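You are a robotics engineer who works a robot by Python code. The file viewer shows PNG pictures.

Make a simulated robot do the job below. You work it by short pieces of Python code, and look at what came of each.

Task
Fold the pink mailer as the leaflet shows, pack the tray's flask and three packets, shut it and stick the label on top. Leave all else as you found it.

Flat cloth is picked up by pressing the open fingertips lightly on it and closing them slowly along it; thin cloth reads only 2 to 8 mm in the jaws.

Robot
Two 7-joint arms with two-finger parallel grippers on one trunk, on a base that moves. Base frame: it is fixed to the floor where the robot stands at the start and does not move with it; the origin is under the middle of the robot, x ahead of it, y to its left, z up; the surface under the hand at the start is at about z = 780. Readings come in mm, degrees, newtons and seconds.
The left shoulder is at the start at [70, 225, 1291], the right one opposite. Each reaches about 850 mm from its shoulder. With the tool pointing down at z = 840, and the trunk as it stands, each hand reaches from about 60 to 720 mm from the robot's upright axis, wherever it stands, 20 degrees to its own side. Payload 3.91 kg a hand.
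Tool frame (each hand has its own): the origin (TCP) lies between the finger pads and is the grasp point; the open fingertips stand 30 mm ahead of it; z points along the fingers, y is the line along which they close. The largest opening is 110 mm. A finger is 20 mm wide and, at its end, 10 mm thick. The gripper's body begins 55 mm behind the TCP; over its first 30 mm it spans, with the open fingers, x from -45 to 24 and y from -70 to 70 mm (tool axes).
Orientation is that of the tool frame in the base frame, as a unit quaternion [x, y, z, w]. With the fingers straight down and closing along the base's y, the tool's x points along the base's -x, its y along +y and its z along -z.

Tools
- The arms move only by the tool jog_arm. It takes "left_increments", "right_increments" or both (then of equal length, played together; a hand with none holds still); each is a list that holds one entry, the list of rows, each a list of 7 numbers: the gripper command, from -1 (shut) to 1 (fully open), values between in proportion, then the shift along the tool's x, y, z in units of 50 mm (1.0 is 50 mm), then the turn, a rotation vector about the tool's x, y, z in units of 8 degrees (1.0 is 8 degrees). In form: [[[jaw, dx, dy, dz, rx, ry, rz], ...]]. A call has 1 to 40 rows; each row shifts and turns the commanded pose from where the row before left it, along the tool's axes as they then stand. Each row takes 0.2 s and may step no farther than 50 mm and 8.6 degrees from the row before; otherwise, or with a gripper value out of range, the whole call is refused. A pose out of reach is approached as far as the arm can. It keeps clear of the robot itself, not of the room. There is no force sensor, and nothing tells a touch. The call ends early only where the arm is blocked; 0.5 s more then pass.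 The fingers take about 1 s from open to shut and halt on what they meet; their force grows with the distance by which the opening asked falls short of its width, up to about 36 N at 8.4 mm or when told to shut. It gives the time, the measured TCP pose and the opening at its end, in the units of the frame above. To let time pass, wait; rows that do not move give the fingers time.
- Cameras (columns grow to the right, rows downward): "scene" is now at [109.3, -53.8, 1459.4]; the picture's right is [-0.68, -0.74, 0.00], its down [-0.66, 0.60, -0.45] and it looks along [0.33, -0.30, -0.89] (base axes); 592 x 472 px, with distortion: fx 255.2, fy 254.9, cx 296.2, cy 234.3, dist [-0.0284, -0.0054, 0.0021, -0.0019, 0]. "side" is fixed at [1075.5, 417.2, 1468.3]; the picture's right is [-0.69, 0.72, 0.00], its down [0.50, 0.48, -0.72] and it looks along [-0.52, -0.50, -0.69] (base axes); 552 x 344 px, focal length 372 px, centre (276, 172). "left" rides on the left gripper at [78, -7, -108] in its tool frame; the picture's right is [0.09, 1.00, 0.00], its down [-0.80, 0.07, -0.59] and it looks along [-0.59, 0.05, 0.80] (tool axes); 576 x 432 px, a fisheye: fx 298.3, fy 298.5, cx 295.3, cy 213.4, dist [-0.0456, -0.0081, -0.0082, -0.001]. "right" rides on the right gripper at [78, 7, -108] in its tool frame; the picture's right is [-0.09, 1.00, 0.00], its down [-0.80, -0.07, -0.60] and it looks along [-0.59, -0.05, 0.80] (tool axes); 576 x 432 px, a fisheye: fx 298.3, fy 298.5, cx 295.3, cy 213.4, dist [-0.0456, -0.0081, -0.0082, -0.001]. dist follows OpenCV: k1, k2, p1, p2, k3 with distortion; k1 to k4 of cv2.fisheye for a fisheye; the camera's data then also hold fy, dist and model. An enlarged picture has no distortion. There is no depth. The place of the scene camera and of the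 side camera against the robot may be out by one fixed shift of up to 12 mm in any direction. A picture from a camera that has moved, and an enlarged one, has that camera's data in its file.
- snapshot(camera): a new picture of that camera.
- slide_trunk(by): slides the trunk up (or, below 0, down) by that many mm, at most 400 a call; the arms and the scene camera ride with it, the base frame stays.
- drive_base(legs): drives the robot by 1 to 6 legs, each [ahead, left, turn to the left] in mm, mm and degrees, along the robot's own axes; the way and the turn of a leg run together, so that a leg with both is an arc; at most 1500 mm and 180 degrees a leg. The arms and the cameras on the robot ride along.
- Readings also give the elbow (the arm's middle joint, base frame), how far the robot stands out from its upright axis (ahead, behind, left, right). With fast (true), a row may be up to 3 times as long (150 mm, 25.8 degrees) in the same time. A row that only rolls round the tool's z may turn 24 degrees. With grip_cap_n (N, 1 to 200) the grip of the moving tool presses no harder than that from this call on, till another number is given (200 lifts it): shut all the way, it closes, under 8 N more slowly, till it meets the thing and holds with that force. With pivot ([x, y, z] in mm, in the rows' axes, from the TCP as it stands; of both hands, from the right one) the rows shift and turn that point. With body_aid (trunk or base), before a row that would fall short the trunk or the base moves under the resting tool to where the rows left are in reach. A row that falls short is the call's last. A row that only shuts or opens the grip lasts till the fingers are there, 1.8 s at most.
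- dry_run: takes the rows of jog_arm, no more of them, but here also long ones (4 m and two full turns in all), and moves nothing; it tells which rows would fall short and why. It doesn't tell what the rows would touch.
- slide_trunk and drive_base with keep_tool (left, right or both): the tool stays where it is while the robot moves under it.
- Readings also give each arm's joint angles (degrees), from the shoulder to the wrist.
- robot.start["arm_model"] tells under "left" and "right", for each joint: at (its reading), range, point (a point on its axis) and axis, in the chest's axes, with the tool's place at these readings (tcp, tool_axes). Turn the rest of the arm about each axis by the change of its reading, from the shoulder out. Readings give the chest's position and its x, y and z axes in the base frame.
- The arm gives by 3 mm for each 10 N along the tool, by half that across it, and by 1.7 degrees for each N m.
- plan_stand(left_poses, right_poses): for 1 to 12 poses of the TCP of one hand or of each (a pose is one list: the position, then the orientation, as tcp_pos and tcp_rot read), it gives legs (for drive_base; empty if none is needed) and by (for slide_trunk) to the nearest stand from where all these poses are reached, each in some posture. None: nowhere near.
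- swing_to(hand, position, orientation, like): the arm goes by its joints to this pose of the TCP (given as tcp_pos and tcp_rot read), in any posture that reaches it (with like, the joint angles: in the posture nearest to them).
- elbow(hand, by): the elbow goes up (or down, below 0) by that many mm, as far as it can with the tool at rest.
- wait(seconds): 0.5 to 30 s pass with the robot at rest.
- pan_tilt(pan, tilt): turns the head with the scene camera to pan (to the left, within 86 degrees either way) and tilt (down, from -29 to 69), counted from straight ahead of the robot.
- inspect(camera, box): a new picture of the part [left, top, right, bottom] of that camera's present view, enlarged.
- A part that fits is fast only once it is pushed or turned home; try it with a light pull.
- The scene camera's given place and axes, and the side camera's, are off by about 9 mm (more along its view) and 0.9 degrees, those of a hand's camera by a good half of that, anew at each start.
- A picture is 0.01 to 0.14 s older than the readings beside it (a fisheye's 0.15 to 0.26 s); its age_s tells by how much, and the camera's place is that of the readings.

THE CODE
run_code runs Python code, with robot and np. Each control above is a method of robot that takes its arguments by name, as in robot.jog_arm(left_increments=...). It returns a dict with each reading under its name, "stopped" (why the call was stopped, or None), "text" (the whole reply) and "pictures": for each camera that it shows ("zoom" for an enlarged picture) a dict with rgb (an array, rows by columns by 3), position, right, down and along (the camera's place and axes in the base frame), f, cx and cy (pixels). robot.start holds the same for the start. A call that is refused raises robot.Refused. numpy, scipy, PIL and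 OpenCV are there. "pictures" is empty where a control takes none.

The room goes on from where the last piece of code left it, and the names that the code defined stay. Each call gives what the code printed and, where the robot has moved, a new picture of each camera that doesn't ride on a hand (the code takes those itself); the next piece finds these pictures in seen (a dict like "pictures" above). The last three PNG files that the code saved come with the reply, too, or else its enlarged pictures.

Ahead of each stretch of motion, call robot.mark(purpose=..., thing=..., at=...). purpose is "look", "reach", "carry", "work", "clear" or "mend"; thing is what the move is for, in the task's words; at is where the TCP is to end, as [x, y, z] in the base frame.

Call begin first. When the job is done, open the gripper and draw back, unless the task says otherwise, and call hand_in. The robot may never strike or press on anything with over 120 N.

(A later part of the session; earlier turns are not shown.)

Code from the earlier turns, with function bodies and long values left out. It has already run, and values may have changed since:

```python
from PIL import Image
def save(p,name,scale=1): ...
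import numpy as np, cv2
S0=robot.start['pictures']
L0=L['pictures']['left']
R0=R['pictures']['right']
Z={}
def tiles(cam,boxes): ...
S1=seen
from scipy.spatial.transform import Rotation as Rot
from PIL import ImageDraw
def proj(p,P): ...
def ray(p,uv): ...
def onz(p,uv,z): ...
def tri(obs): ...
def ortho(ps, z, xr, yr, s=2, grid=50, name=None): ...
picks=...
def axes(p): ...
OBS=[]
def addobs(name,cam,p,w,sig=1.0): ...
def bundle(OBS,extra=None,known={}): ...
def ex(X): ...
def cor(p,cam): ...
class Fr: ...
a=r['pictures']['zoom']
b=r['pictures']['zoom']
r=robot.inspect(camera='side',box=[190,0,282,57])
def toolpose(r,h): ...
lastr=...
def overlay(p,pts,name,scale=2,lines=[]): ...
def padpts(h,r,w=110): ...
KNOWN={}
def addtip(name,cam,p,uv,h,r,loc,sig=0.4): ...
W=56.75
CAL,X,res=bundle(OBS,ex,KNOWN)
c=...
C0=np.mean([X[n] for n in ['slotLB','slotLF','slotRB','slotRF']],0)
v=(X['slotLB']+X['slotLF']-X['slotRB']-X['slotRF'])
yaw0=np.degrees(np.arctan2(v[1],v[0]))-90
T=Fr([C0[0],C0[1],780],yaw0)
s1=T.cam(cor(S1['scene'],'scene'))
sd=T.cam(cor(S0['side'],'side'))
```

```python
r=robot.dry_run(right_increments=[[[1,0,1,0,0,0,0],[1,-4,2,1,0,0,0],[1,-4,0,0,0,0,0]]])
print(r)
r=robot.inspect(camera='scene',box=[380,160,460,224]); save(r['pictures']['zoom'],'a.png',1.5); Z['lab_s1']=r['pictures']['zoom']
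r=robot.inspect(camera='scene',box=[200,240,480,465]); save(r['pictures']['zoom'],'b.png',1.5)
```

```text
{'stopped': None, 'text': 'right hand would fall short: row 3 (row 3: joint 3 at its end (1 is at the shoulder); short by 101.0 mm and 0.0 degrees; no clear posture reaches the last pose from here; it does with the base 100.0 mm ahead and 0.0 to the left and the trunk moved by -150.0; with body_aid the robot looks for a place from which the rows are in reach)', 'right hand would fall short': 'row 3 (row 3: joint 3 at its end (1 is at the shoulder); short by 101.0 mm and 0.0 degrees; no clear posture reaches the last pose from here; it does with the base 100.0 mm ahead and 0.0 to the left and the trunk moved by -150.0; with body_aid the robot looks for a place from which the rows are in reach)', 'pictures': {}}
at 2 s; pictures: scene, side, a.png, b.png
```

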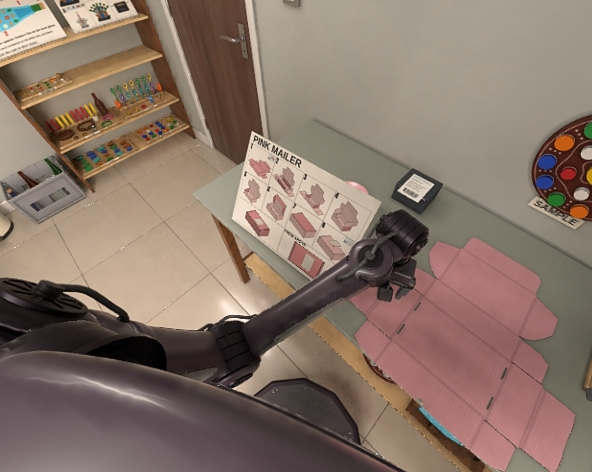

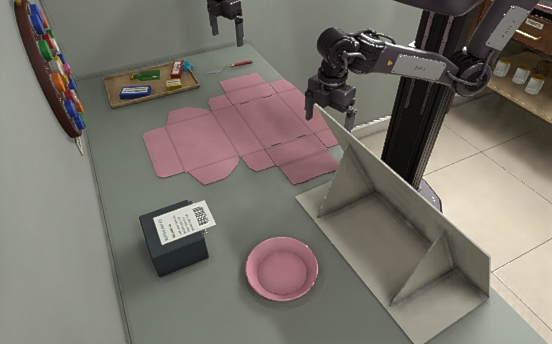

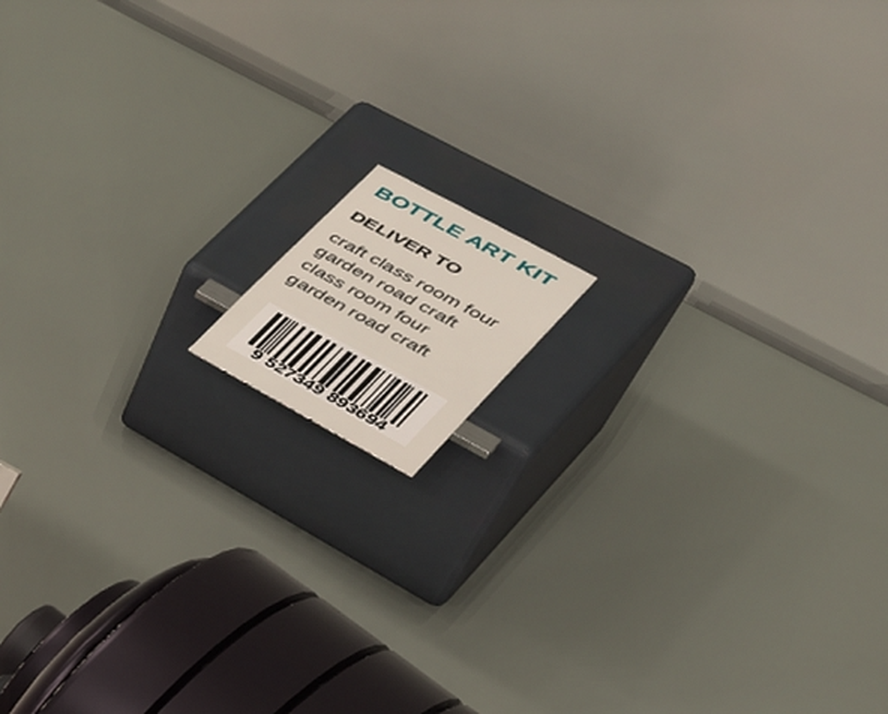

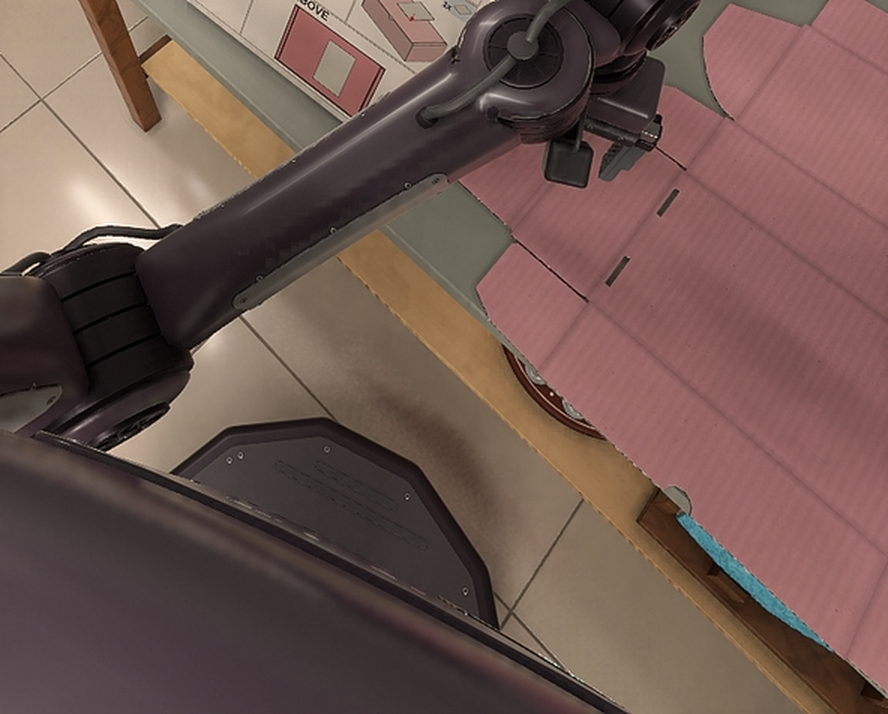

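```python
FLAT=[n for n in picks if n!='inLF']
def ex(X):
    zs=np.array([X[n][2] for n in FLAT])
    return list((zs-zs.mean())/0.15)+[(zs.mean()-782.5)/2]
CAL,X,res=bundle(OBS,ex,KNOWN)
for c in CAL: print(c,np.round(CAL[c],2).tolist())
print(np.sqrt((res**2).sum(1).mean()))
C0=np.mean([X[n] for n in ['slotLB','slotLF','slotRB','slotRF']],0)
v=(X['slotLB']+X['slotLF']-X['slotRB']-X['slotRF']); yaw0=np.degrees(np.arctan2(v[1],v[0]))-90
print(C0,yaw0)
T=Fr([C0[0],C0[1],780],yaw0)
print({n:T.l(X[n]).round(1).tolist() for n in ['inRB','outLB','lidL','frontL','earRB1','earLB1']})

AM=robot.start['arm_model']
def rotm(ax,deg):
    ax=np.asarray(ax,float); ax=ax/np.linalg.norm(ax); t=np.radians(deg)
    K=np.array([[0,-ax[2],ax[1]],[ax[2],0,-ax[0]],[-ax[1],ax[0],0]])
    return np.eye(3)+np.sin(t)*K+(1-np.cos(t))*K@K
def fk(h,q):
    m=AM[h]; Rr=np.eye(3); t=np.zeros(3); pts=[]; axs=[]
    for i in range(7):
        p=np.array(m['point'][i]); a=np.array(m['axis'][i])
        pts.append(Rr@p+t); axs.append(Rr@a)
        Ri=rotm(a,q[i]-m['at'][i]); t=Rr@(p-Ri@p)+t; Rr=Rr@Ri
    return Rr@np.array(m['tcp'])+t, Rr@np.array(m['tool_axes']).T, np.array(pts), np.array(axs)
def ik(h,p,Rm,q0,it=60,center=0.0):
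    rg=np.array(AM[h]['range']); q=np.array(q0,float)
    for k in range(it):
        pp,RR,pts,axs=fk(h,q)
        e=np.r_[p-pp,200*Rot.from_matrix(Rm@RR.T).as_rotvec()]
        if np.linalg.norm(e)<0.3 and k>3: break
        J=np.vstack([np.cross(axs,pp-pts).T,200*axs.T])
        u=(q-rg.mean(1))/((rg[:,1]-rg[:,0])/2)
        g=-np.sign(u)*np.maximum(np.abs(u)-0.8,0)*0.15
        w=np.ones(7)
        for rep in range(3):
            Jw=J*w; Ji=Jw.T@np.linalg.inv(Jw@Jw.T+25*np.eye(6))
            dq=w*(Ji@e+(np.eye(7)-Ji@Jw)@g)
            qn=q+np.degrees(dq*min(1,0.2/max(1e-9,np.abs(dq).max())))
            bad=((qn<rg[:,0]+1)&(dq<0))|((qn>rg[:,1]-1)&(dq>0))
            if not bad.any(): break
            w[bad]=0
        q=np.clip(qn,rg[:,0]+1,rg[:,1]-1)
    pp,RR,pts,axs=fk(h,q)
    return q,np.linalg.norm(p-pp)+200*np.linalg.norm(Rot.from_matrix(Rm@RR.T).as_rotvec()),pts
R_DOWN=np.diag([-1.,1,-1])
def ori(yaw=0,fwd=0,left=0):
    # hand pointing down, rolled by yaw about the vertical, then the tip swung forward (+a) and to the left (+b)
    return rotm([1,0,0],left)@rotm([0,1,0],-fwd)@rotm([0,0,1],yaw)@R_DOWN
print(ori(0,30,0)[:,2],ori(0,0,30)[:,2])
Q={'left':np.array([14.3,-6.5,-36.0,94.3,9.6,-109.8,27.4]),'right':np.array([-11.5,110.2,-14.5,105.9,-59.1,12.1,108.8])}
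def chk(h,tips,stand,q0=None,verbose=True):
    q=Q[h] if q0 is None else q0; ch=np.array(stand,float)
    p0,R0_,_,_=fk(h,q)
    for tip,Rm in tips:
        p=np.array(tip)-30*Rm[:,2]-ch
        rv=Rot.from_matrix(Rm@R0_.T).as_rotvec()
        for s in np.linspace(0,1,8)[1:]:
            q,e,pts=ik(h,p0+(p-p0)*s,Rot.from_rotvec(rv*s).as_matrix()@R0_,q)
        p0,R0_=p,Rm
        if verbose: print(h,np.array(tip),'err %.1f'%e,q.round(0),'elb',(pts[3]+ch).round(0),'j5',(pts[4]+ch).round(0))
    return q
for zc in (510,430):
    stand=(-480,50,zc); print(stand)
    chk('left',[((20,70,2),ori(0,0,-10)),((-60,70,2),ori(0,0,-10)),((-170,180,40),ori(0,20,0)),((20,180,40),ori(0,0,-45)),((-160,190,0),ori(0,45,0)),((-80,100,10),ori(0,0,0))],stand)
    chk('right',[((-150,-60,-7),ori(0,45,0)),((-230,-60,-7),ori(0,45,0)),((-130,-60,55),ori(0,45,0)),((40,-150,0),ori(0,0,0)),((-60,-123,50),ori(0,20,0)),((-160,-190,0),ori(0,45,0))],stand)
```

```text
scene [0.8, -9.03, 5.9, -0.07, -0.42, 0.81]
side [-8.23, -1.59, -12.92, -0.4, -0.18, 0.31]
left [4.02, -2.75, -6.74, 0.02, -0.63, -0.2]
right [-0.52, 0.48, 2.13, -0.15, -0.83, -0.19]
0.9683266363315886
[ 408.5 -257.3  781.5] -20.354466682422085
{'inRB': [74.0, -286.1, 1.4], 'outLB': [80.5, 204.0, 1.4], 'lidL': [311.8, 116.2, 1.4], 'frontL': [-156.1, 123.9, 1.4], 'earRB1': [138.8, -198.4, 1.5], 'earLB1': [138.9, 198.3, 1.4]}
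[ 0.5  0.  -0.9] [ 0.   0.5 -0.9]
(-480, 50, 510)
left [20 70  2] err 0.0 [ 13. -13. -13.  75.   5. -88.  11.] elb [-327.  204.  232.] j5 [-54. 123. 218.]
left [-60  70   2] err 0.0 [ -1.  -9. -20.  92.   6. -91.  14.] elb [-402.  222.  215.] j5 [-133.  125.  215.]
left [-170  180   40] err 0.0 [-18.  38. -44. 128.  21. -76.  34.] elb [-477.  450.  271.] j5 [-308.  221.  243.]
left [ 20 180  40] err 6.7 [  41.  -22.   80.   59.  -79. -113.   30.] elb [-222.  185.  298.] j5 [-36. 339. 146.]
left [-160  190    0] err 0.0 [-50.   1. -19. 117.  21. -21.  -9.] elb [-630.  275.  301.] j5 [-384.  186.  186.]
left [-80 100  10] err 0.0 [  12.    3.  -49.   88.   73. -101.  -25.] elb [-339.  279.  219.] j5 [-147.   69.  215.]
right [-150  -60   -7] err 0.0 [ -7.  37. -74. 110.  61. -41.  24.] elb [-440. -338.  262.] j5 [-377.  -80.  157.]
right [-230  -60   -7] err 0.0 [-16.  37. -80. 112.  72. -32.  19.] elb [-479. -338.  269.] j5 [-457.  -72.  167.]
right [-130  -60   55] err 0.0 [ -8.  37. -70. 121.  66. -47.  12.] elb [-439. -340.  263.] j5 [-360.  -71.  209.]
right [  40 -150    0] err 0.0 [ 15.  -1.   2.  77. -23. -92.  22.] elb [-315. -170.  227.] j5 [ -30. -177.  217.]
right [ -60 -123   50] err 0.0 [-16.  11.  -9. 117. -20. -79.  34.] elb [-474. -228.  222.] j5 [-197. -164.  249.]
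right [-160 -190    0] err 0.0 [-42.  46. -29. 119.  31. -27.  32.] elb [-546. -382.  340.] j5 [-383. -208.  182.]
(-480, 50, 430)
left [20 70  2] err 0.0 [  15.  -13.  -16.   86.    7. -101.   11.] elb [-321.  205.  154.] j5 [-52. 120. 202.]
left [-60  70   2] err 0.0 [   1.   -8.  -23.  103.    9. -103.   14.] elb [-389.  227.  134.] j5 [-131.  123.  199.]
left [-170  180   40] err 0.0 [-19.  37. -38. 140.  10. -89.  41.] elb [-476.  450.  191.] j5 [-299.  229.  229.]
left [ 20 180  40] err 33.1 [  21.  -22.   22.   88.   38. -112.  -49.] elb [-297.  172.  174.] j5 [-28. 262. 205.]
left [-160  190    0] err 0.0 [-57.  -6. -21. 133.  22. -28. -21.] elb [-654.  239.  253.] j5 [-386.  177.  179.]
left [-80 100  10] err 0.0 [  13.    9.  -47.  104.   45. -113.    3.] elb [-334.  313.  142.] j5 [-149.  103.  201.]
right [-150  -60   -7] err 0.0 [  0.  40. -83. 125.  79. -49.   8.] elb [-410. -349.  188.] j5 [-380.  -68.  144.]
right [-230  -60   -7] err 0.0 [-20.  38. -79. 128.  81. -32.   0.] elb [-496. -342.  197.] j5 [-458.  -60.  166.]
right [-130  -60   55] err 0.0 [-18.  27. -60. 135.  76. -47. -18.] elb [-487. -294.  166.] j5 [-358.  -42.  209.]
right [  40 -150    0] err 0.0 [  20.    7.  -19.   85.   47. -108.  -30.] elb [-291. -201.  158.] j5 [ -22. -115.  197.]
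right [ -60 -123   50] err 0.0 [ -3.  22. -32. 125.  55. -96. -17.] elb [-412. -276.  149.] j5 [-199. -101.  225.]
right [-160 -190    0] err 0.0 [-57. -15.  11. 135. -17. -32.  -3.] elb [-646.  -97.  255.] j5 [-389. -188.  172.]
at 2 s; pictures: none, as the robot has not moved
```

```python
# does the fit prefer the pads at the read opening?
for Wt in (55,55.9,56.75):
    K2={}
    for n,P in KNOWN.items():
        h='left' if n[:2] in('lt','su') else 'right'; r_=robot.start if n[:2] in ('lt','rt') else lastr
        pp,Rm=toolpose(r_,h); l=Rm.T@(P-pp); l[1]=np.sign(l[1])*Wt; K2[n]=pp+Rm@l
    c_,X_,res=bundle(OBS,ex,K2)
    print(Wt,np.sqrt((res**2).sum(1).mean()),np.mean([X_[n] for n in ['slotLB','slotLF','slotRB','slotRF']],0),c_['left'],c_['right'])
    if Wt==55: keep=(c_,X_,K2)
CAL,X,KNOWN=keep
C0=np.mean([X[n] for n in ['slotLB','slotLF','slotRB','slotRF']],0)
v=(X['slotLB']+X['slotLF']-X['slotRB']-X['slotRF']); yaw0=np.degrees(np.arctan2(v[1],v[0]))-90
T=Fr([C0[0],C0[1],780],yaw0); print(C0,yaw0)
print({n:T.l(X[n]).round(1).tolist() for n in ['inRB','outLB','lidL','frontL','earRB1','earLB1']})
a=ortho([T.cam(cor(p,'left')) for p in [L0]+Z['leftT']],0,(-200,-80),(-100,340),s=2.8,grid=20)
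b=ortho([T.cam(cor(p,'right')) for p in [R0]+Z['rightT']],0,(-200,-80),(-320,120),s=2.8,grid=20)
c=ortho([T.cam(cor(p,'side')) for p in [S0['side'],Z['sideA'],Z['sideRH']]],0,(-200,-80),(-600,-160),s=2.8,grid=20)
Image.fromarray(np.vstack([np.array(a),np.array(b),np.array(c)])).save('a.png')
ortho([T.cam(cor(p,'right')) for p in [R0]],0,(-150,300),(-650,-250),s=2,grid=50,name='b.png')
```

```text
55 1.1949206780804262 [ 408.7 -256.9  780.7] [ 4.9 -2.7 -4.4  0.2 -0.8 -0.2] [-1.6  0.2  5.2 -0.1 -0.5 -0.2]
55.9 1.0084332165697323 [ 408.6 -257.2  781.1] [ 4.4 -2.7 -5.5  0.1 -0.7 -0.2] [-1.   0.4  3.7 -0.1 -0.7 -0.2]
56.75 0.9683266363315886 [ 408.5 -257.3  781.5] [ 4.  -2.8 -6.7  0.  -0.6 -0.2] [-0.5  0.5  2.1 -0.1 -0.8 -0.2]
[ 408.7 -256.9  780.7] -20.29736544946975
{'inRB': [73.9, -285.8, 0.7], 'outLB': [80.3, 203.9, 0.7], 'lidL': [311.7, 115.9, 0.7], 'frontL': [-155.9, 124.1, 0.7], 'earRB1': [138.5, -198.4, 0.7], 'earLB1': [138.7, 198.1, 0.7]}
at 2 s; pictures: a.png, b.png
```

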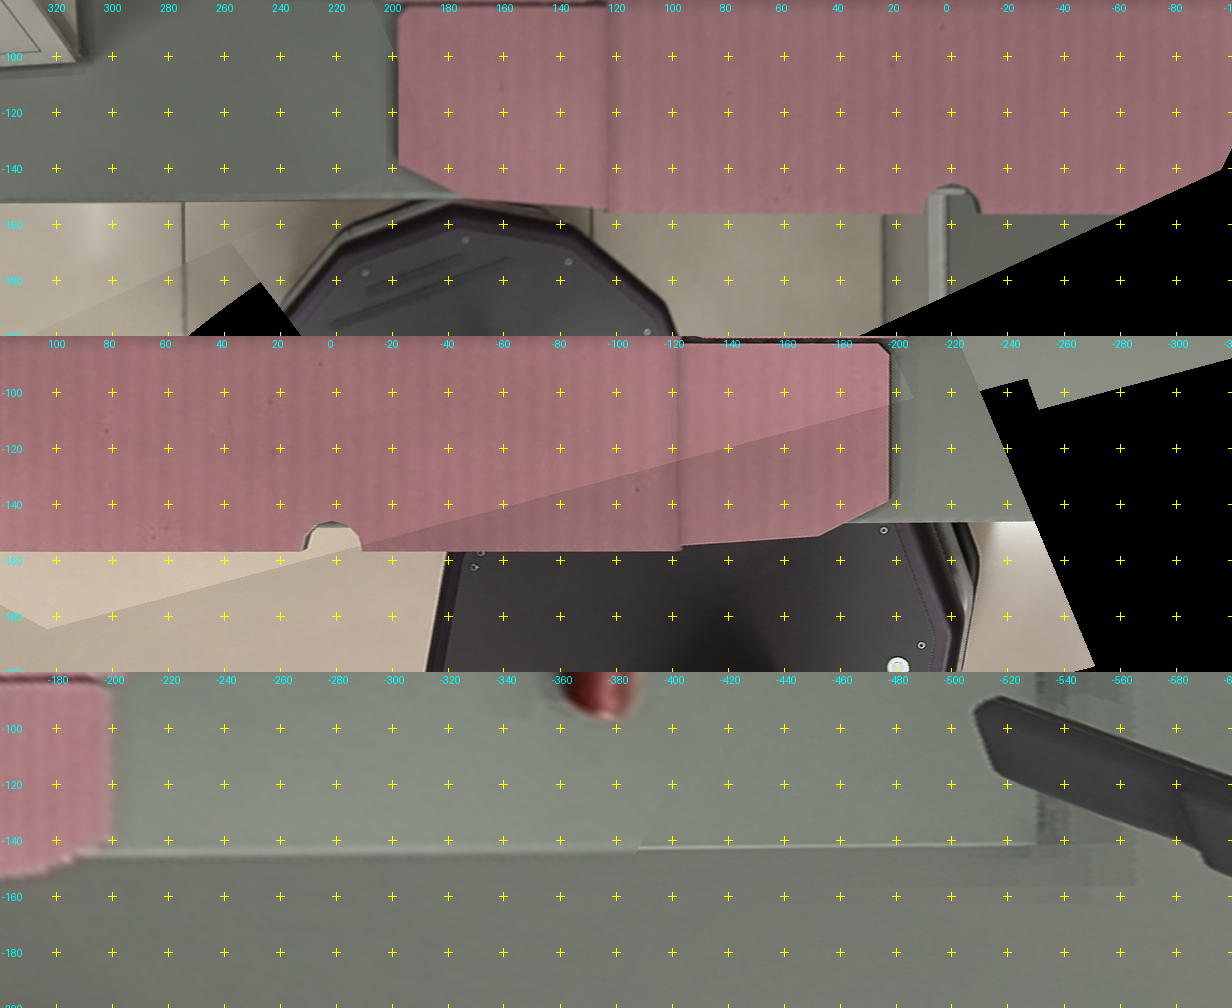

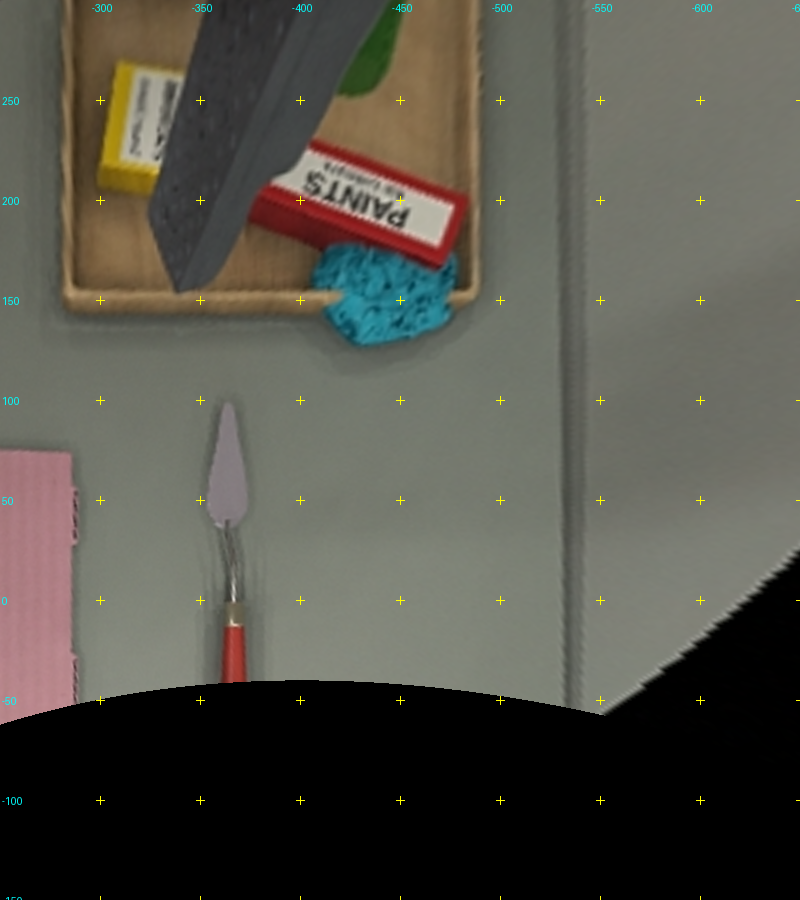

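```python
for n,P in list(KNOWN.items()):
    h='left' if n[:2] in('lt','su') else 'right'; r_=robot.start if n[:2] in ('lt','rt') else lastr
    pp,Rm=toolpose(r_,h); l=Rm.T@(P-pp); l[1]=np.sign(l[1])*56.4; KNOWN[n]=pp+Rm@l
CAL,X,res=bundle(OBS,ex,KNOWN)
C0=np.mean([X[n] for n in ['slotLB','slotLF','slotRB','slotRF']],0)
v=(X['slotLB']+X['slotLF']-X['slotRB']-X['slotRF']); yaw0=np.degrees(np.arctan2(v[1],v[0]))-90
T=Fr([C0[0],C0[1],780],yaw0)
ST={}   # latest readings
CMD={}  # commanded TCP pose and opening, base frame
def upd(r,reset=()):
    ST.update({k:v for k,v in r.items() if k not in('pictures','text')})
    for h in reset:
        p,Rm=toolpose(ST,h); CMD[h]=[p,Rm,CMD[h][2] if h in CMD else 110.]
    return r
def tipof(h,F=None):
    F=F or T; p,Rm=toolpose(ST,h); return F.l(p+30*Rm[:,2])
def rep(F=None):
    F=F or T
    for h in('left','right'):
        p,Rm=toolpose(ST,h); c=CMD[h]
        print(h,'tip',tipof(h,F),'cmd',F.l(c[0]+30*c[1][:,2]),'rot err',np.degrees(Rot.from_matrix(F.R.T@Rm@c[1].T@F.R).as_rotvec()),'w',ST[h+'_grip_width'],'q',np.round(ST[h+'_joint angles']),'elb',T.l(ST[h+'_elbow']).round(0))
    print('chest',T.l(ST['chest position']),'clock',ST['clock'],'stopped',ST['stopped'])
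def leg_to(a,b,yawT=0,cur=None):
    x,y,hd=cur or ST['robot x, y, heading']; G=T.w([a,b,0]); dth=T.yaw+yawT-hd
    d=Rot.from_euler('z',-(hd+dth/2),degrees=True).apply([G[0]-x,G[1]-y,0]); t=np.radians(dth/2)
    k=t/np.sin(t) if abs(t)>1e-6 else 1
    return [float(d[0]*k),float(d[1]*k),float(dth)]
leg=leg_to(-525,55,0,[3.5,2.2,0.2]); print(leg)
robot.mark(purpose='reach',thing='pink mailer',at=T.w([-85,30,137]).round(0).tolist())
r=upd(robot.drive_base(legs=[leg])); 
r=upd(robot.pan_tilt(pan=-10,tilt=58),('left','right')); print(r['text']); rep()
```

```text
[-62.94128010457387, -37.068034490660374, -20.544114092192654]
clock: 5.1
left_tcp_pos: [339.4, -199.4, 918.1]
left_tcp_rot: [0.175, 0.985, 0.001, -0.001]
left_grip_width: 109.9
left_joint angles: [14.2, -6.4, -36.1, 94.4, 9.6, -109.8, 27.4]
left_elbow: [143.0, 89.3, 1007.8]
right_tcp_pos: [103.8, -614.8, 979.6]
right_tcp_rot: [0.177, 0.984, 0.001, -0.001]
right_grip_width: 110.1
right_joint angles: [-11.3, 110.3, -14.8, 106.0, -59.1, 12.1, 108.8]
right_elbow: [-140.3, -536.6, 1382.7]
trunk travel left (down, up): [-786.0, 154.0]
robot x, y, heading: [-62.2, -23.7, -20.3]
stands out: [493.0, 265.0, 283.0, 579.0]
chest position: [-64.2, -28.3, 1291.4]
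chest axes: [[0.9384, -0.3456, -0.003], [0.3456, 0.9384, 0.0024], [0.002, -0.0033, 1.0]]
head pan, tilt: [-10.0, 58.1]
left tip [-85.   30.2 108.1] cmd [-85.   30.2 108.1] rot err [-0. -0. -0.] w 109.9 q [  14.   -6.  -36.   94.   10. -110.   27.] elb [-369.  233.  228.]
right tip [-161.5 -441.2  169.6] cmd [-161.5 -441.2  169.6] rot err [0. 0. 0.] w 110.1 q [-11. 110. -15. 106. -59.  12. 109.] elb [-417. -453.  603.]
chest [-522.8   50.3  511.4] clock 5.1 stopped None
at 5 s; pictures: scene, side
```

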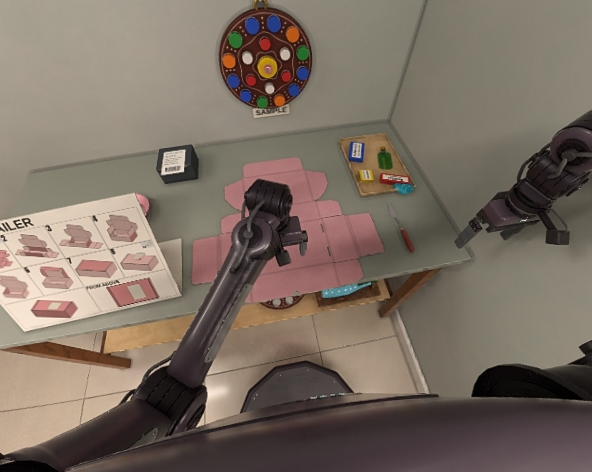

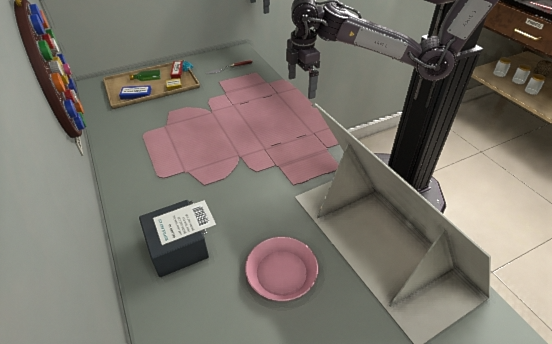

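```python
import copy
def plan(h,wps,F,start=None):
    """wps: (tip, R, opening mm, mm per row) in frame F -> list of base-frame poses"""
    p,Rm,w=start or CMD[h]; out=[]
    for wp in wps:
        tip,Rw,w1=wp[:3]; sp=wp[3] if len(wp)>3 else 30
        R1=F.R@Rw; t0=p+30*Rm[:,2]; t1=F.w(tip)
        rv=Rot.from_matrix(R1@Rm.T).as_rotvec(); ang=np.degrees(np.linalg.norm(rv))
        n=int(-sp) if sp<0 else max(1,int(np.ceil(max(np.linalg.norm(t1-t0)/sp,ang/7.5,abs(w1-w)/30)-1e-6)))
        for i in range(1,n+1):
            s=i/n; Ri=Rot.from_rotvec(rv*s).as_matrix()@Rm
            out.append([t0+(t1-t0)*s-30*Ri[:,2],Ri,w+(w1-w)*s])
        p,Rm,w=out[-1]
    return out
def torows(start,poses):
    p,Rm,_=start; rows=[]
    for p1,R1,w in poses:
        d=Rm.T@(p1-p)/50; rv=np.degrees(Rot.from_matrix(Rm.T@R1).as_rotvec())/8
        rows.append([float(np.clip(w/55-1,-1,1))]+d.tolist()+rv.tolist()); p,Rm=p1,R1
    return rows
def simarm(h,poses,every=1):
    ch=np.array(ST['chest position']); A=np.array(ST['chest axes']).T; q=np.array(ST[h+'_joint angles'],float); out=[]
    p0,R0_,_,_=fk(h,q); pm,Rm=toolpose(ST,h); off=A.T@(pm-ch)-p0
    for p,Rw,w in poses[::every]:
        q,e,pts=ik(h,A.T@(p-ch)-off,A.T@Rw,q); out.append((q,e,pts@A.T+ch))
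    return out
def go(left=None,right=None,F=None,cap=None,dry=False,show=True,**kw):
    F=F or T; P={h:plan(h,w,F) for h,w in(('left',left),('right',right)) if w}
    n=max(len(v) for v in P.values())
    for h in P: P[h]+= [P[h][-1]]*(n-len(P[h]))
    if dry:
        step=int(np.ceil(n/40)); idx=list(range(n-1,-1,-step))[::-1]
        r=robot.dry_run(**{h+'_increments':[torows(CMD[h],[P[h][i] for i in idx])] for h in P})
        print(n,'rows;',r['text'])
        for h in P:
            s=simarm(h,P[h]); print(h,'max ik err %.1f'%max(x[1] for x in s),'end q',s[-1][0].round(0),'elb',T.l(s[-1][2][3]).round(0))
        return P
    k=int(np.ceil(n/40)); cuts=np.linspace(0,n,k+1).round().astype(int)
    for i0,i1 in zip(cuts[:-1],cuts[1:]):
        args={h+'_increments':[torows(CMD[h],P[h][i0:i1])] for h in P}
        if cap is not None: args['grip_cap_n']=cap
        r=upd(robot.jog_arm(**args,**kw))
        extra=[l for l in r['text'].split('\n') if not any(l.startswith(s) for s in('clock','left_','right_','trunk travel','robot x','stands out','chest','head pan'))]
        if extra: print('MSG',extra)
        if r['stopped']:
            upd(r,list(P)); print('STOPPED',r['stopped']); rep(F); raise RuntimeError('stopped')
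        for h in P: CMD[h]=list(P[h][i1-1])
    if show: rep(F)
    return r
def mark(purpose,thing,tip,Rw=R_DOWN,F=None):
    F=F or T; robot.mark(purpose=purpose,thing=thing,at=F.w(np.array(tip,float)-30*Rw[:,2]).round(0).tolist())
# box model (mid-plane at z=ZC); fold angles in degrees, 0 = flat
ZC=1.0
def H(pt,ax,deg):
    M=np.eye(4); M[:3,:3]=rotm(ax,deg); M[:3,3]=np.array(pt)-M[:3,:3]@np.array(pt); return M
def panels(A):
    g=lambda k:A.get(k,0); P={}
    def add(n,M,pts): P[n]=(np.c_[np.array(pts,float),np.full(len(pts),ZC),np.ones(len(pts))]@M.T)[:,:3]
    add('base',np.eye(4),[(-79,-126),(79,-126),(79,126),(-79,126)])
    MF=H((-79,0,ZC),(0,1,0),g('F')); MB=H((79,0,ZC),(0,-1,0),g('B')); ML=MB@H((156.5,0,ZC),(0,-1,0),g('lid'))
    add('F',MF,[(-79,-123.5),(-156,-123.5),(-156,123.5),(-79,123.5)])
    add('B',MB,[(79,-123.5),(156.5,-123.5),(156.5,123.5),(79,123.5)])
    add('lid',ML,[(156.5,-115.3),(311.5,-115.3),(311.5,115.3),(156.5,115.3)])
    add('tuck',ML@H((311,0,ZC),(0,-1,0),g('tuck')),[(311,-110),(362,-110),(376,-104),(383,-89),(383,89),(376,104),(362,110),(311,110)])
    for s,c in((1,'L'),(-1,'R')):
        ear=[(82.5,123),(82.5,195),(86,198),(138.5,198),(151,173),(154,123)]
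        add('eF'+c,MF@H((0,s*123,ZC),(s,0,0),g('eF'+c)),[(-a,s*b) for a,b in ear])
        add('eB'+c,MB@H((0,s*123,ZC),(s,0,0),g('eB'+c)),[(a,s*b) for a,b in ear])
        add('w'+c,ML@H((0,s*115,ZC),(s,0,0),g('w'+c)),[(a,s*b) for a,b in[(158.5,115),(163,130),(174,147),(190,161),(224.5,183),(280.6,183),(304,115)]])
        MO=H((0,s*126,ZC),(s,0,0),g('o'+c)); MS=MO@H((0,s*203.5,ZC),(s,0,0),g('i'+c)/2); MI=MS@H((0,s*210,ZC),(s,0,0),g('i'+c)/2)
        add('o'+c,MO,[(-80.5,s*126),(-80.5,s*203.5),(80.5,s*203.5),(80.5,s*126)])
        add('i'+c,MI,[(-76.3,s*210),(-73.5,s*285.4),(73.5,s*285.4),(76.3,s*210)])
        for k,a in enumerate((-42,42)): add('slot%s%d'%(c,k),np.eye(4),[(a-16,s*117.3),(a+16,s*117.3),(a+16,s*121.8),(a-16,s*121.8)])
    return P
def look(cam,box=None):
    if box is None: p=robot.snapshot(camera=cam)['pictures'][cam]
    else: p=robot.inspect(camera=cam,box=[int(x) for x in box])['pictures']['zoom']
    return cor(p,cam)
def lookat(cam,F,pts,margin=8):
    p=F.cam(look(cam)); uv=proj(p,np.array(pts,float)); h,w=p['rgb'].shape[:2]
    b=[max(0,uv[:,0].min()-margin),max(0,uv[:,1].min()-margin),min(w,uv[:,0].max()+margin),min(h,uv[:,1].max()+margin)]
    return look(cam,b)
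def showbox(p,F,A,name,scale=2):
    return overlay(F.cam(p),[],name,scale,[np.vstack([v,v[:1]]) for v in panels(A).values()])
pl=look('left'); showbox(pl,T,{},'a.png')
ps=look('scene',[185,150,395,317]); showbox(ps,T,{},'b.png')
Z['tray_s2']=look('scene',[325,125,425,205]); save(Z['tray_s2'],'c.png',2)
Z['lab_s2']=look('scene',[140,130,220,194])
```

```text
at 5 s; pictures: a.png, b.png, c.png
```

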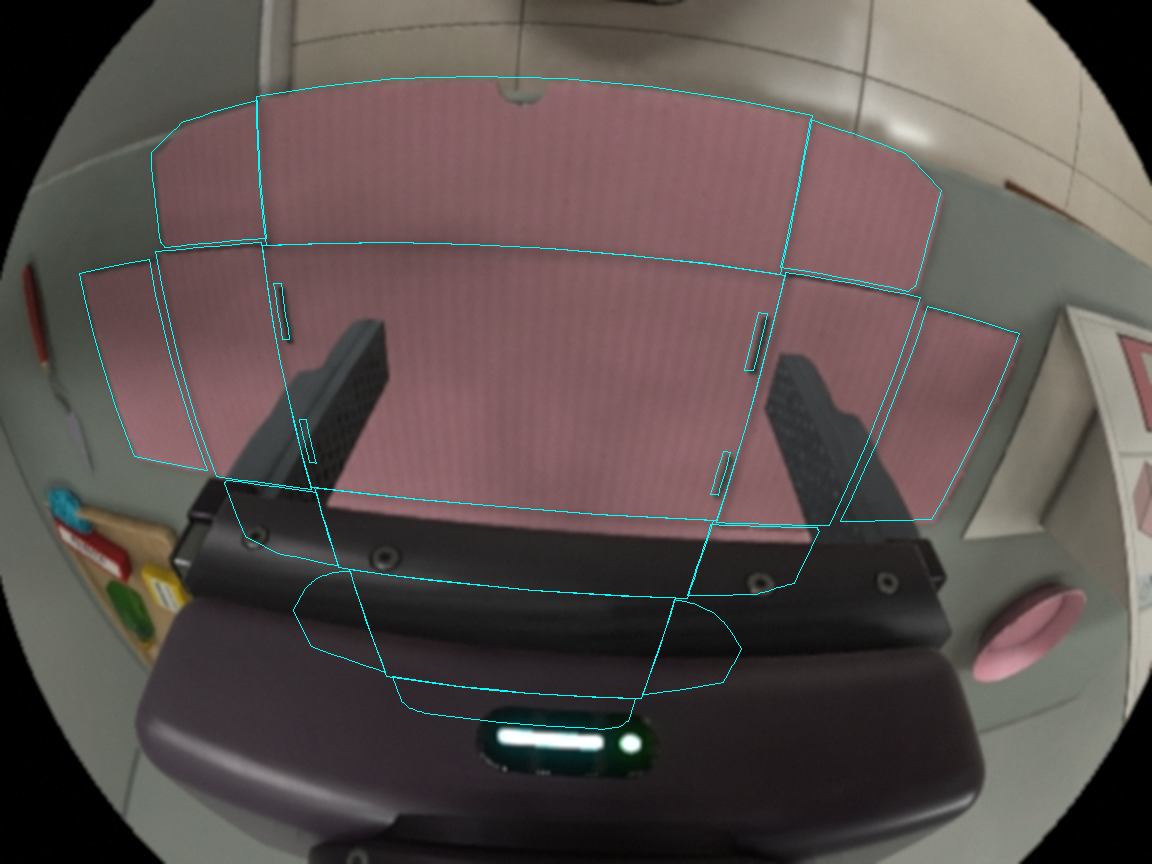

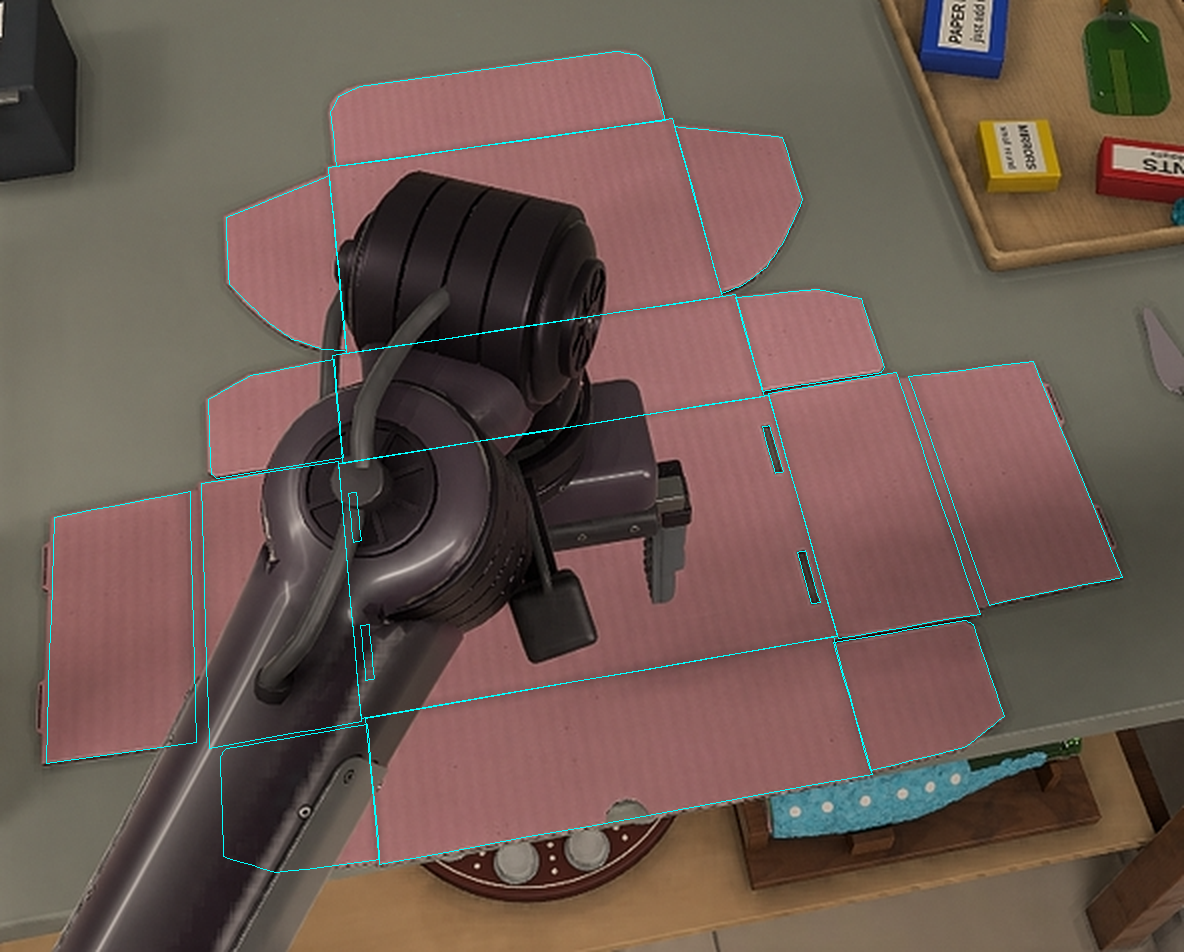

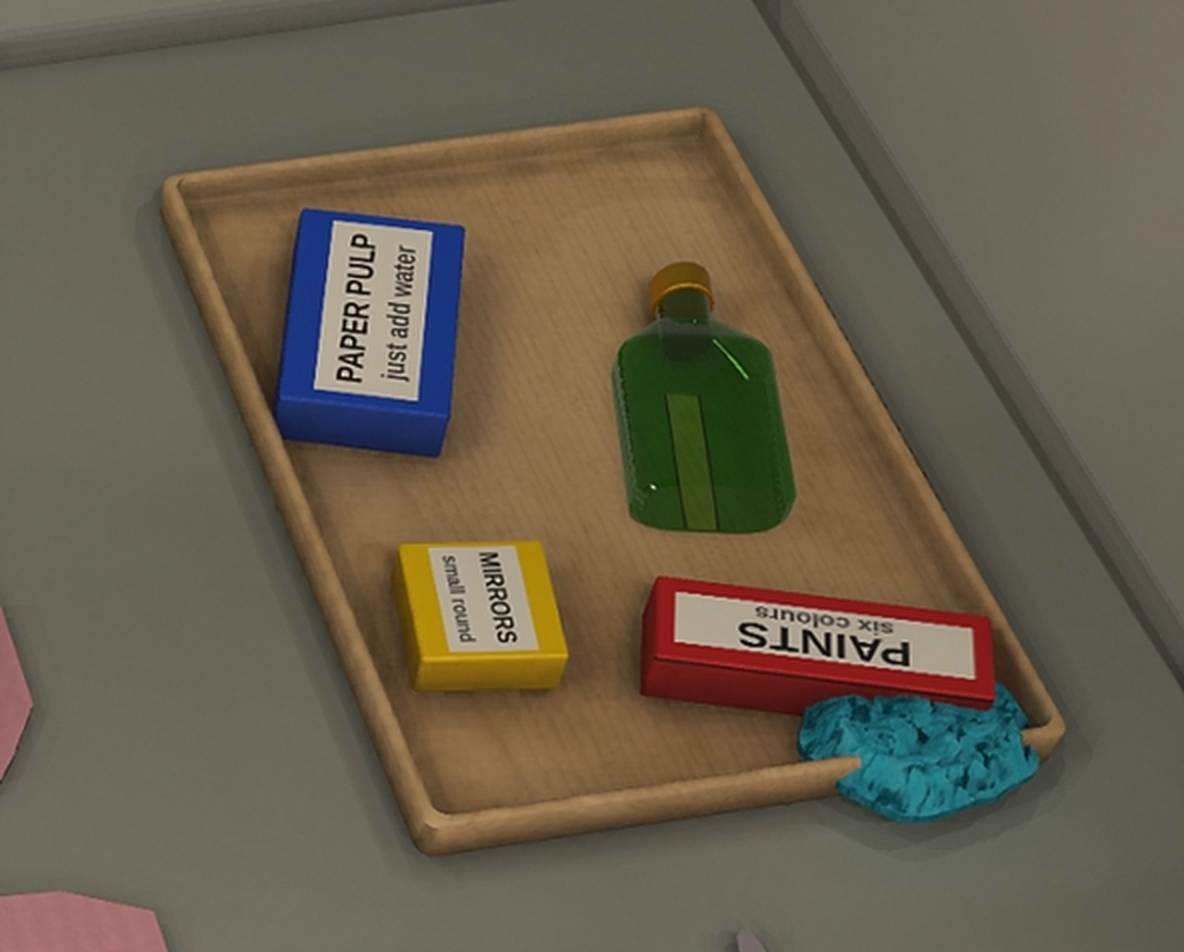

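```python
def fw(th,tilt,b,s=22,sag=0):
    """tip centre for the closed fingers lifting the front wall to th (box frame)"""
    Rw=ori(0,tilt,0); t=np.radians(th); d=np.array([-np.cos(t),0,np.sin(t)]); n=np.array([-np.sin(t),0,-np.cos(t)])
    hp=np.array([-79,b,ZC])+1.25*n
    E=hp+77*d+s*Rw[:,2] if th<=90-tilt else hp+(77-s)*d
    return E+10*Rw[:,0],Rw
B=Fr(T.w([-88,-30,0]),T.yaw)
t0,Rw=fw(-10,42,-80); t0T=T.l(B.w(t0)); print(t0T)
Lw=[((15,48,25),ori(),110,25),((25,50,8),ori(),110,10),((25,50,-2),ori(),110,4)]
Rw_=[((-245,-130,20),ori(0,35,0),0,32),(t0T,Rw,0,25)]
P=go(left=Lw,right=Rw_,dry=True)
s=simarm('right',P['right'])
for x in s[::2]: print(x[0].round(0),round(x[1],1),T.l(x[2][3]).round(0),T.l(x[2][4]).round(0))
```

```text
[-235.3 -110.   -36.6]
15 rows; left hand would fall short: row 2, 3, 4, 5, 6, 7, 8 (row 2: the arm would meet the robot's body; short by 20.0 mm and 0.0 degrees; another posture of the arm reaches the last pose; with body_aid the robot looks for a place from which the rows are in reach)
left max ik err 0.0 end q [ 29. -13. -22.  55.   4. -86.  21.] elb [-302.  203.  265.]
right max ik err 0.0 end q [-16.  45. -70. 111.  55. -36.  31.] elb [-510. -371.  293.]
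[ -5. 109. -22. 112. -56.   7. 112.] 0.0 [-429. -458.  600.] [-189. -404.  455.]
[ -0. 108. -31. 123. -46.  -5. 118.] 0.0 [-438. -460.  595.] [-227. -366.  427.]
[ -2. 105. -36. 131. -38. -19. 119.] 0.0 [-437. -465.  575.] [-260. -330.  395.]
[ -7.  96. -40. 136. -28. -36. 113.] 0.0 [-438. -471.  530.] [-295. -297.  355.]
[-14.  85. -47. 136.  -5. -50.  90.] 0.0 [-452. -469.  467.] [-345. -262.  301.]
[-17.  65. -61. 132.  39. -52.  45.] 0.0 [-488. -437.  374.] [-417. -195.  239.]
[-17.  52. -68. 122.  54. -44.  30.] 0.0 [-506. -397.  319.] [-446. -146.  195.]
[-16.  45. -70. 111.  55. -36.  31.] 0.0 [-510. -371.  293.] [-454. -130.  150.]
at 5 s; pictures: scene, side
```

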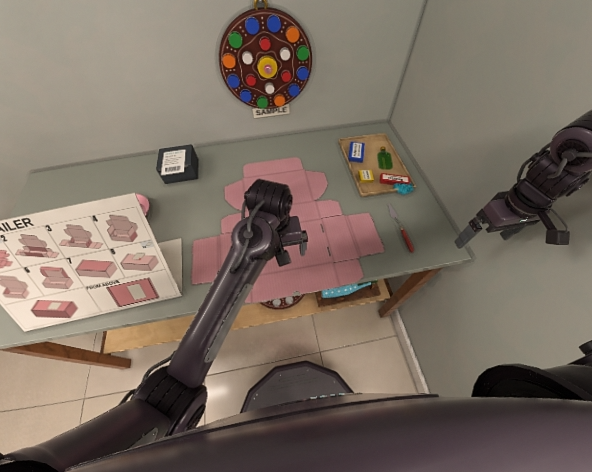

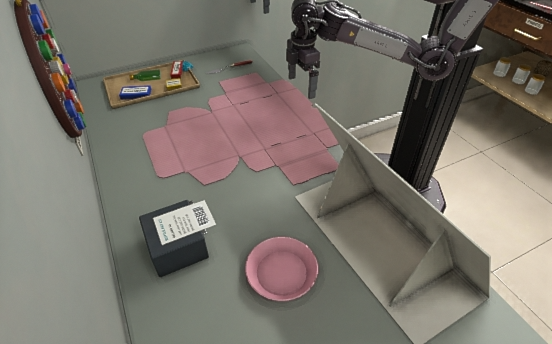

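```python
def family(h,tip,Rw,F=None,q0=None,step=3,quiet=False,chest=None):
    F=F or T; ch=np.array(ST['chest position']) if chest is None else chest; A=np.array(ST['chest axes']).T
    R1=A.T@F.R@Rw; p=A.T@(F.w(np.array(tip,float)-30*Rw[:,2])-ch)
    q=np.array(ST[h+'_joint angles'] if q0 is None else q0,float); p0,R0_,_,_=fk(h,q); rv=Rot.from_matrix(R1@R0_.T).as_rotvec()
    for s in np.linspace(0,1,10)[1:]: q,e,pts=ik(h,p0+(p-p0)*s,Rot.from_rotvec(rv*s).as_matrix()@R0_,q)
    rg=np.array(AM[h]['range']); out=[]
    for sg in(1,-1):
        qq=q.copy(); prev=None
        for i in range(80):
            pp,RR,pts,axs=fk(h,qq); J=np.vstack([np.cross(axs,pp-pts).T,200*axs.T]); n=np.linalg.svd(J)[2][-1]
            if prev is None: n=n*sg*np.sign(n[2])
            elif n@prev<0: n=-n
            prev=n; qq=qq+4*n
            for k in range(3):
                pp,RR,pts,axs=fk(h,qq); J=np.vstack([np.cross(axs,pp-pts).T,200*axs.T])
                qq=qq+np.degrees(np.linalg.pinv(J)@np.r_[p-pp,200*Rot.from_matrix(R1@RR.T).as_rotvec()])
            if (qq<rg[:,0]).any() or (qq>rg[:,1]).any() or np.linalg.norm(p-fk(h,qq)[0])>2: break
            out.append((sg*i,qq.copy(),T.l(pts@A.T+ch)))
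    out.sort(key=lambda x:x[0])
    if not quiet:
        print(h,tip,'err',round(e,1),len(out))
        for x in out[::max(1,len(out)//6)]: print('  ',x[1].round(0),'elb',x[2][3].round(0),'j5',x[2][4].round(0))
    return out
_=family('left',(-85,30,108),ori())
_=family('left',(25,50,0),ori())
_=family('left',(-62,20,0),ori())
_=family('left',(-150,165,0),ori(0,42,0))
_=family('left',(10,160,40),ori(0,42,0))
_=family('left',(-88,93,10),ori())
_=family('right',(34,-175,0),ori())
_=family('right',(-60,-153,35),ori(0,30,0))
```

```text
left (-85, 30, 108) err 0.0 35
   [  26.   -1.  -54.   88.   56. -115.   -2.] elb [-315.  258.  247.] j5 [-153.   28.  297.]
   [  21.   -3.  -48.   91.   40. -112.    8.] elb [-336.  251.  238.] j5 [-154.   39.  300.]
   [  18.   -5.  -42.   92.   25. -110.   18.] elb [-353.  242.  232.] j5 [-152.   51.  302.]
   [  15.   -6.  -37.   93.   12. -109.   26.] elb [-365.  233.  229.] j5 [-149.   61.  303.]
   [  12.  -11.  -29.   93.  -10. -109.   40.] elb [-378.  213.  229.] j5 [-139.   76.  303.]
   [  11.  -15.  -23.   92.  -26. -110.   50.] elb [-384.  196.  232.] j5 [-130.   84.  302.]
   [  11.  -19.  -17.   90.  -41. -112.   60.] elb [-385.  176.  238.] j5 [-120.   90.  300.]
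left (25, 50, 0) err 0.0 87
   [ 33. -22. -17.  44.  47. -79. -19.] elb [-290.  159.  292.] j5 [-45.  26. 234.]
   [ 29. -13. -22.  53.   3. -86.  23.] elb [-299.  202.  268.] j5 [-44.  79. 226.]
   [ 35. -10. -21.  48. -35. -83.  58.] elb [-275.  220.  280.] j5 [-15. 113. 230.]
   [ 48.  -7. -37.  33. -63. -64.  92.] elb [-225.  231.  327.] j5 [ 27. 117. 253.]
   [ 61.  -8. -72.  25. -71. -30. 113.] elb [-196.  218.  376.] j5 [ 40.  85. 285.]
   [  71.  -10. -109.   31.  -66.    3.  134.] elb [-183.  210.  410.] j5 [ 22.  47. 295.]
   [  82.  -13. -142.   44.  -46.   27.  162.] elb [-172.  200.  456.] j5 [ -7.  39. 287.]
left (-62, 20, 0) err 0.0 96
   [ 20. -23. -32.  58.  72. -82. -34.] elb [-346.  154.  262.] j5 [-123.  -22.  230.]
   [ 16. -12. -36.  71.  30. -91.   8.] elb [-361.  206.  236.] j5 [-136.   30.  219.]
   [ 16. -10. -28.  72. -22. -91.  51.] elb [-357.  220.  234.] j5 [-109.   78.  219.]
   [ 26.  -9. -26.  61. -66. -85.  94.] elb [-311.  224.  255.] j5 [-57.  95. 226.]
   [ 45.  -1. -57.  54. -81. -54. 126.] elb [-238.  256.  307.] j5 [-26.  69. 264.]
   [ 66.   0. -98.  59. -71. -16. 147.] elb [-184.  262.  388.] j5 [-44.  31. 292.]
left (-150, 165, 0) err 0.0 86
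   [  78.   16. -145.  112.  -29.  -71.  171.] elb [-176.  352.  436.] j5 [-261.  177.  228.]
   [  72.   28. -142.  113.    5.  -73.  129.] elb [-207.  411.  411.] j5 [-278.  221.  210.]
   [  57.   37. -133.  112.   38.  -70.   88.] elb [-256.  447.  364.] j5 [-316.  235.  181.]
   [  30.   42. -105.  110.   52.  -61.   54.] elb [-346.  467.  305.] j5 [-351.  218.  164.]
   [ -4.  36. -67. 110.  50. -49.  27.] elb [-469.  441.  259.] j5 [-368.  190.  167.]
   [-29.  14. -35. 112.  37. -36.   1.] elb [-587.  339.  247.] j5 [-371.  166.  179.]
   [-42. -20. -12. 113.  16. -27. -26.] elb [-632.  172.  291.] j5 [-365.  150.  192.]
left (10, 160, 40) err 0.0 74
   [  93.   12. -145.   98.  -28.  -45.  169.] elb [-161.  332.  511.] j5 [-134.  170.  278.]
   [  76.   31. -121.   98.  -25.  -53.  138.] elb [-202.  420.  437.] j5 [-135.  200.  267.]
   [ 53.  40. -96.  99. -15. -58. 107.] elb [-263.  455.  365.] j5 [-150.  221.  245.]
   [ 30.  38. -72.  99.  -0. -59.  76.] elb [-327.  450.  302.] j5 [-175.  223.  221.]
   [ 11.  28. -50.  99.  15. -58.  42.] elb [-394.  407.  247.] j5 [-199.  203.  202.]
   [ -4.   7. -29.  98.  26. -51.   5.] elb [-460.  306.  212.] j5 [-212.  165.  199.]
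   [-11. -19. -10.  98.  27. -42. -28.] elb [-490.  176.  231.] j5 [-207.  136.  215.]
left (-88, 93, 10) err 0.0 55
   [ 18.  -4. -44.  75.  83. -99. -39.] elb [-353.  242.  232.] j5 [-145.   46.  218.]
   [ 12.  -3. -40.  83.  57. -97. -17.] elb [-380.  252.  222.] j5 [-159.   71.  221.]
   [  8.  -2. -34.  87.  29. -96.   4.] elb [-400.  258.  217.] j5 [-162.   99.  222.]
   [  6.  -3. -26.  89.  -2. -95.  28.] elb [-410.  254.  216.] j5 [-154.  128.  223.]
   [  6.  -5. -19.  87. -30. -96.  49.] elb [-406.  245.  217.] j5 [-137.  149.  222.]
   [  9.  -8. -13.  83. -57. -97.  71.] elb [-390.  232.  222.] j5 [-113.  163.  221.]
   [ 14. -11.  -7.  75. -83. -99.  93.] elb [-365.  217.  232.] j5 [-85. 167. 218.]
right (34, -175, 0) err 159.3 0
right (-60, -153, 35) err 95.6 0
at 5 s; pictures: none, as the robot has not moved
```

```python
for (a,b,f,l) in [(40,68,0,0),(40,68,10,0),(40,68,15,0),(40,75,12,0),(20,70,12,0),(40,68,25,0)]:
    print((a,b,f,l))
    Rw=ori(0,f,l)
    P=go(left=[((a-15,b,25),Rw,100,25),((a,b,0),Rw,100,10),((a-88,b,0),Rw,100,15)],dry=True)
```

```text
(40, 68, 0, 0)
15 rows; left hand would fall short: row 1, 2, 3, 4, 5, 6, 9 (row 1: the arm would meet the robot's body; short by 9.0 mm and 0.0 degrees; another posture of the arm reaches the last pose; with body_aid the robot looks for a place from which the rows are in reach)
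left max ik err 0.0 end q [ 13.  -7. -28.  77.   7. -92.  21.] elb [-371.  234.  227.]
(40, 68, 10, 0)
15 rows; every row is in reach
left max ik err 0.0 end q [  9.  -1. -35.  85.  10. -85.  25.] elb [-392.  264.  218.]
(40, 68, 15, 0)
15 rows; every row is in reach
left max ik err 0.0 end q [  8.   3. -39.  88.  12. -81.  27.] elb [-399.  282.  217.]
(40, 75, 12, 0)
15 rows; every row is in reach
left max ik err 0.0 end q [  8.   1. -35.  87.  10. -83.  25.] elb [-398.  273.  217.]
(20, 70, 12, 0)
15 rows; every row is in reach
left max ik err 0.0 end q [  6.   3. -38.  90.  11. -84.  27.] elb [-409.  282.  215.]
(40, 68, 25, 0)
15 rows; every row is in reach
left max ik err 0.0 end q [  9.  11. -49.  92.  17. -72.  33.] elb [-399.  321.  220.]
at 5 s; pictures: scene, side
```

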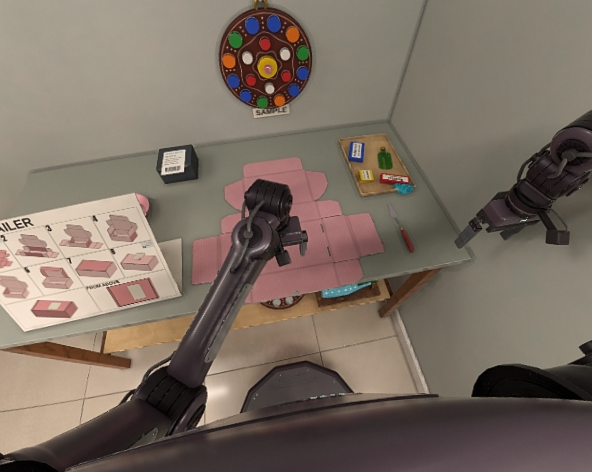

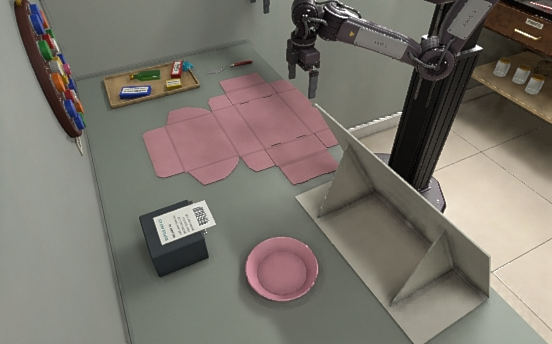

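```python
B=Fr(T.w([-88,0,0]),T.yaw)
RH=ori(0,10,0)
t0,Rw=fw(-10,42,-80); t0T=T.l(B.w(t0))
Lw=[((35,68,25),RH,104,18),((45,68,7),RH,104,6),((45,68,0),RH,104,2.5)]
Rw_=[((-245,-105,20),ori(0,35,0),0,32),(t0T,Rw,0,22)]
P=go(left=Lw,right=Rw_,dry=True)
mark('reach','pink mailer',(45,68,0),RH)
r=go(left=Lw,right=Rw_)
```

```text
16 rows; every row is in reach
left max ik err 0.0 end q [ 24.  -8. -26.  63.   5. -79.  22.] elb [-319.  227.  250.]
right max ik err 0.0 end q [-12.  40. -74. 109.  60. -38.  27.] elb [-502. -350.  274.]
MSG ["left joints allow a turn about the tool's z of: [340.0, 0.0]", "right joints allow a turn about the tool's z of: [180.0, -230.0]"]
left tip [46.1 69.1  4.1] cmd [45. 68.  0.] rot err [-0.  -0.3  0.1] w 103.6 q [ 25.  -8. -26.  63.   6. -79.  21.] elb [-318.  225.  250.]
right tip [-236.1  -79.4  -37.6] cmd [-235.3  -80.   -36.6] rot err [-0.  -0.3  0.3] w 0.0 q [-13.  40. -73. 109.  59. -37.  28.] elb [-506. -348.  274.]
chest [-525.6   49.8  511.2] clock 8.9 stopped None
at 9 s; pictures: scene, side
```

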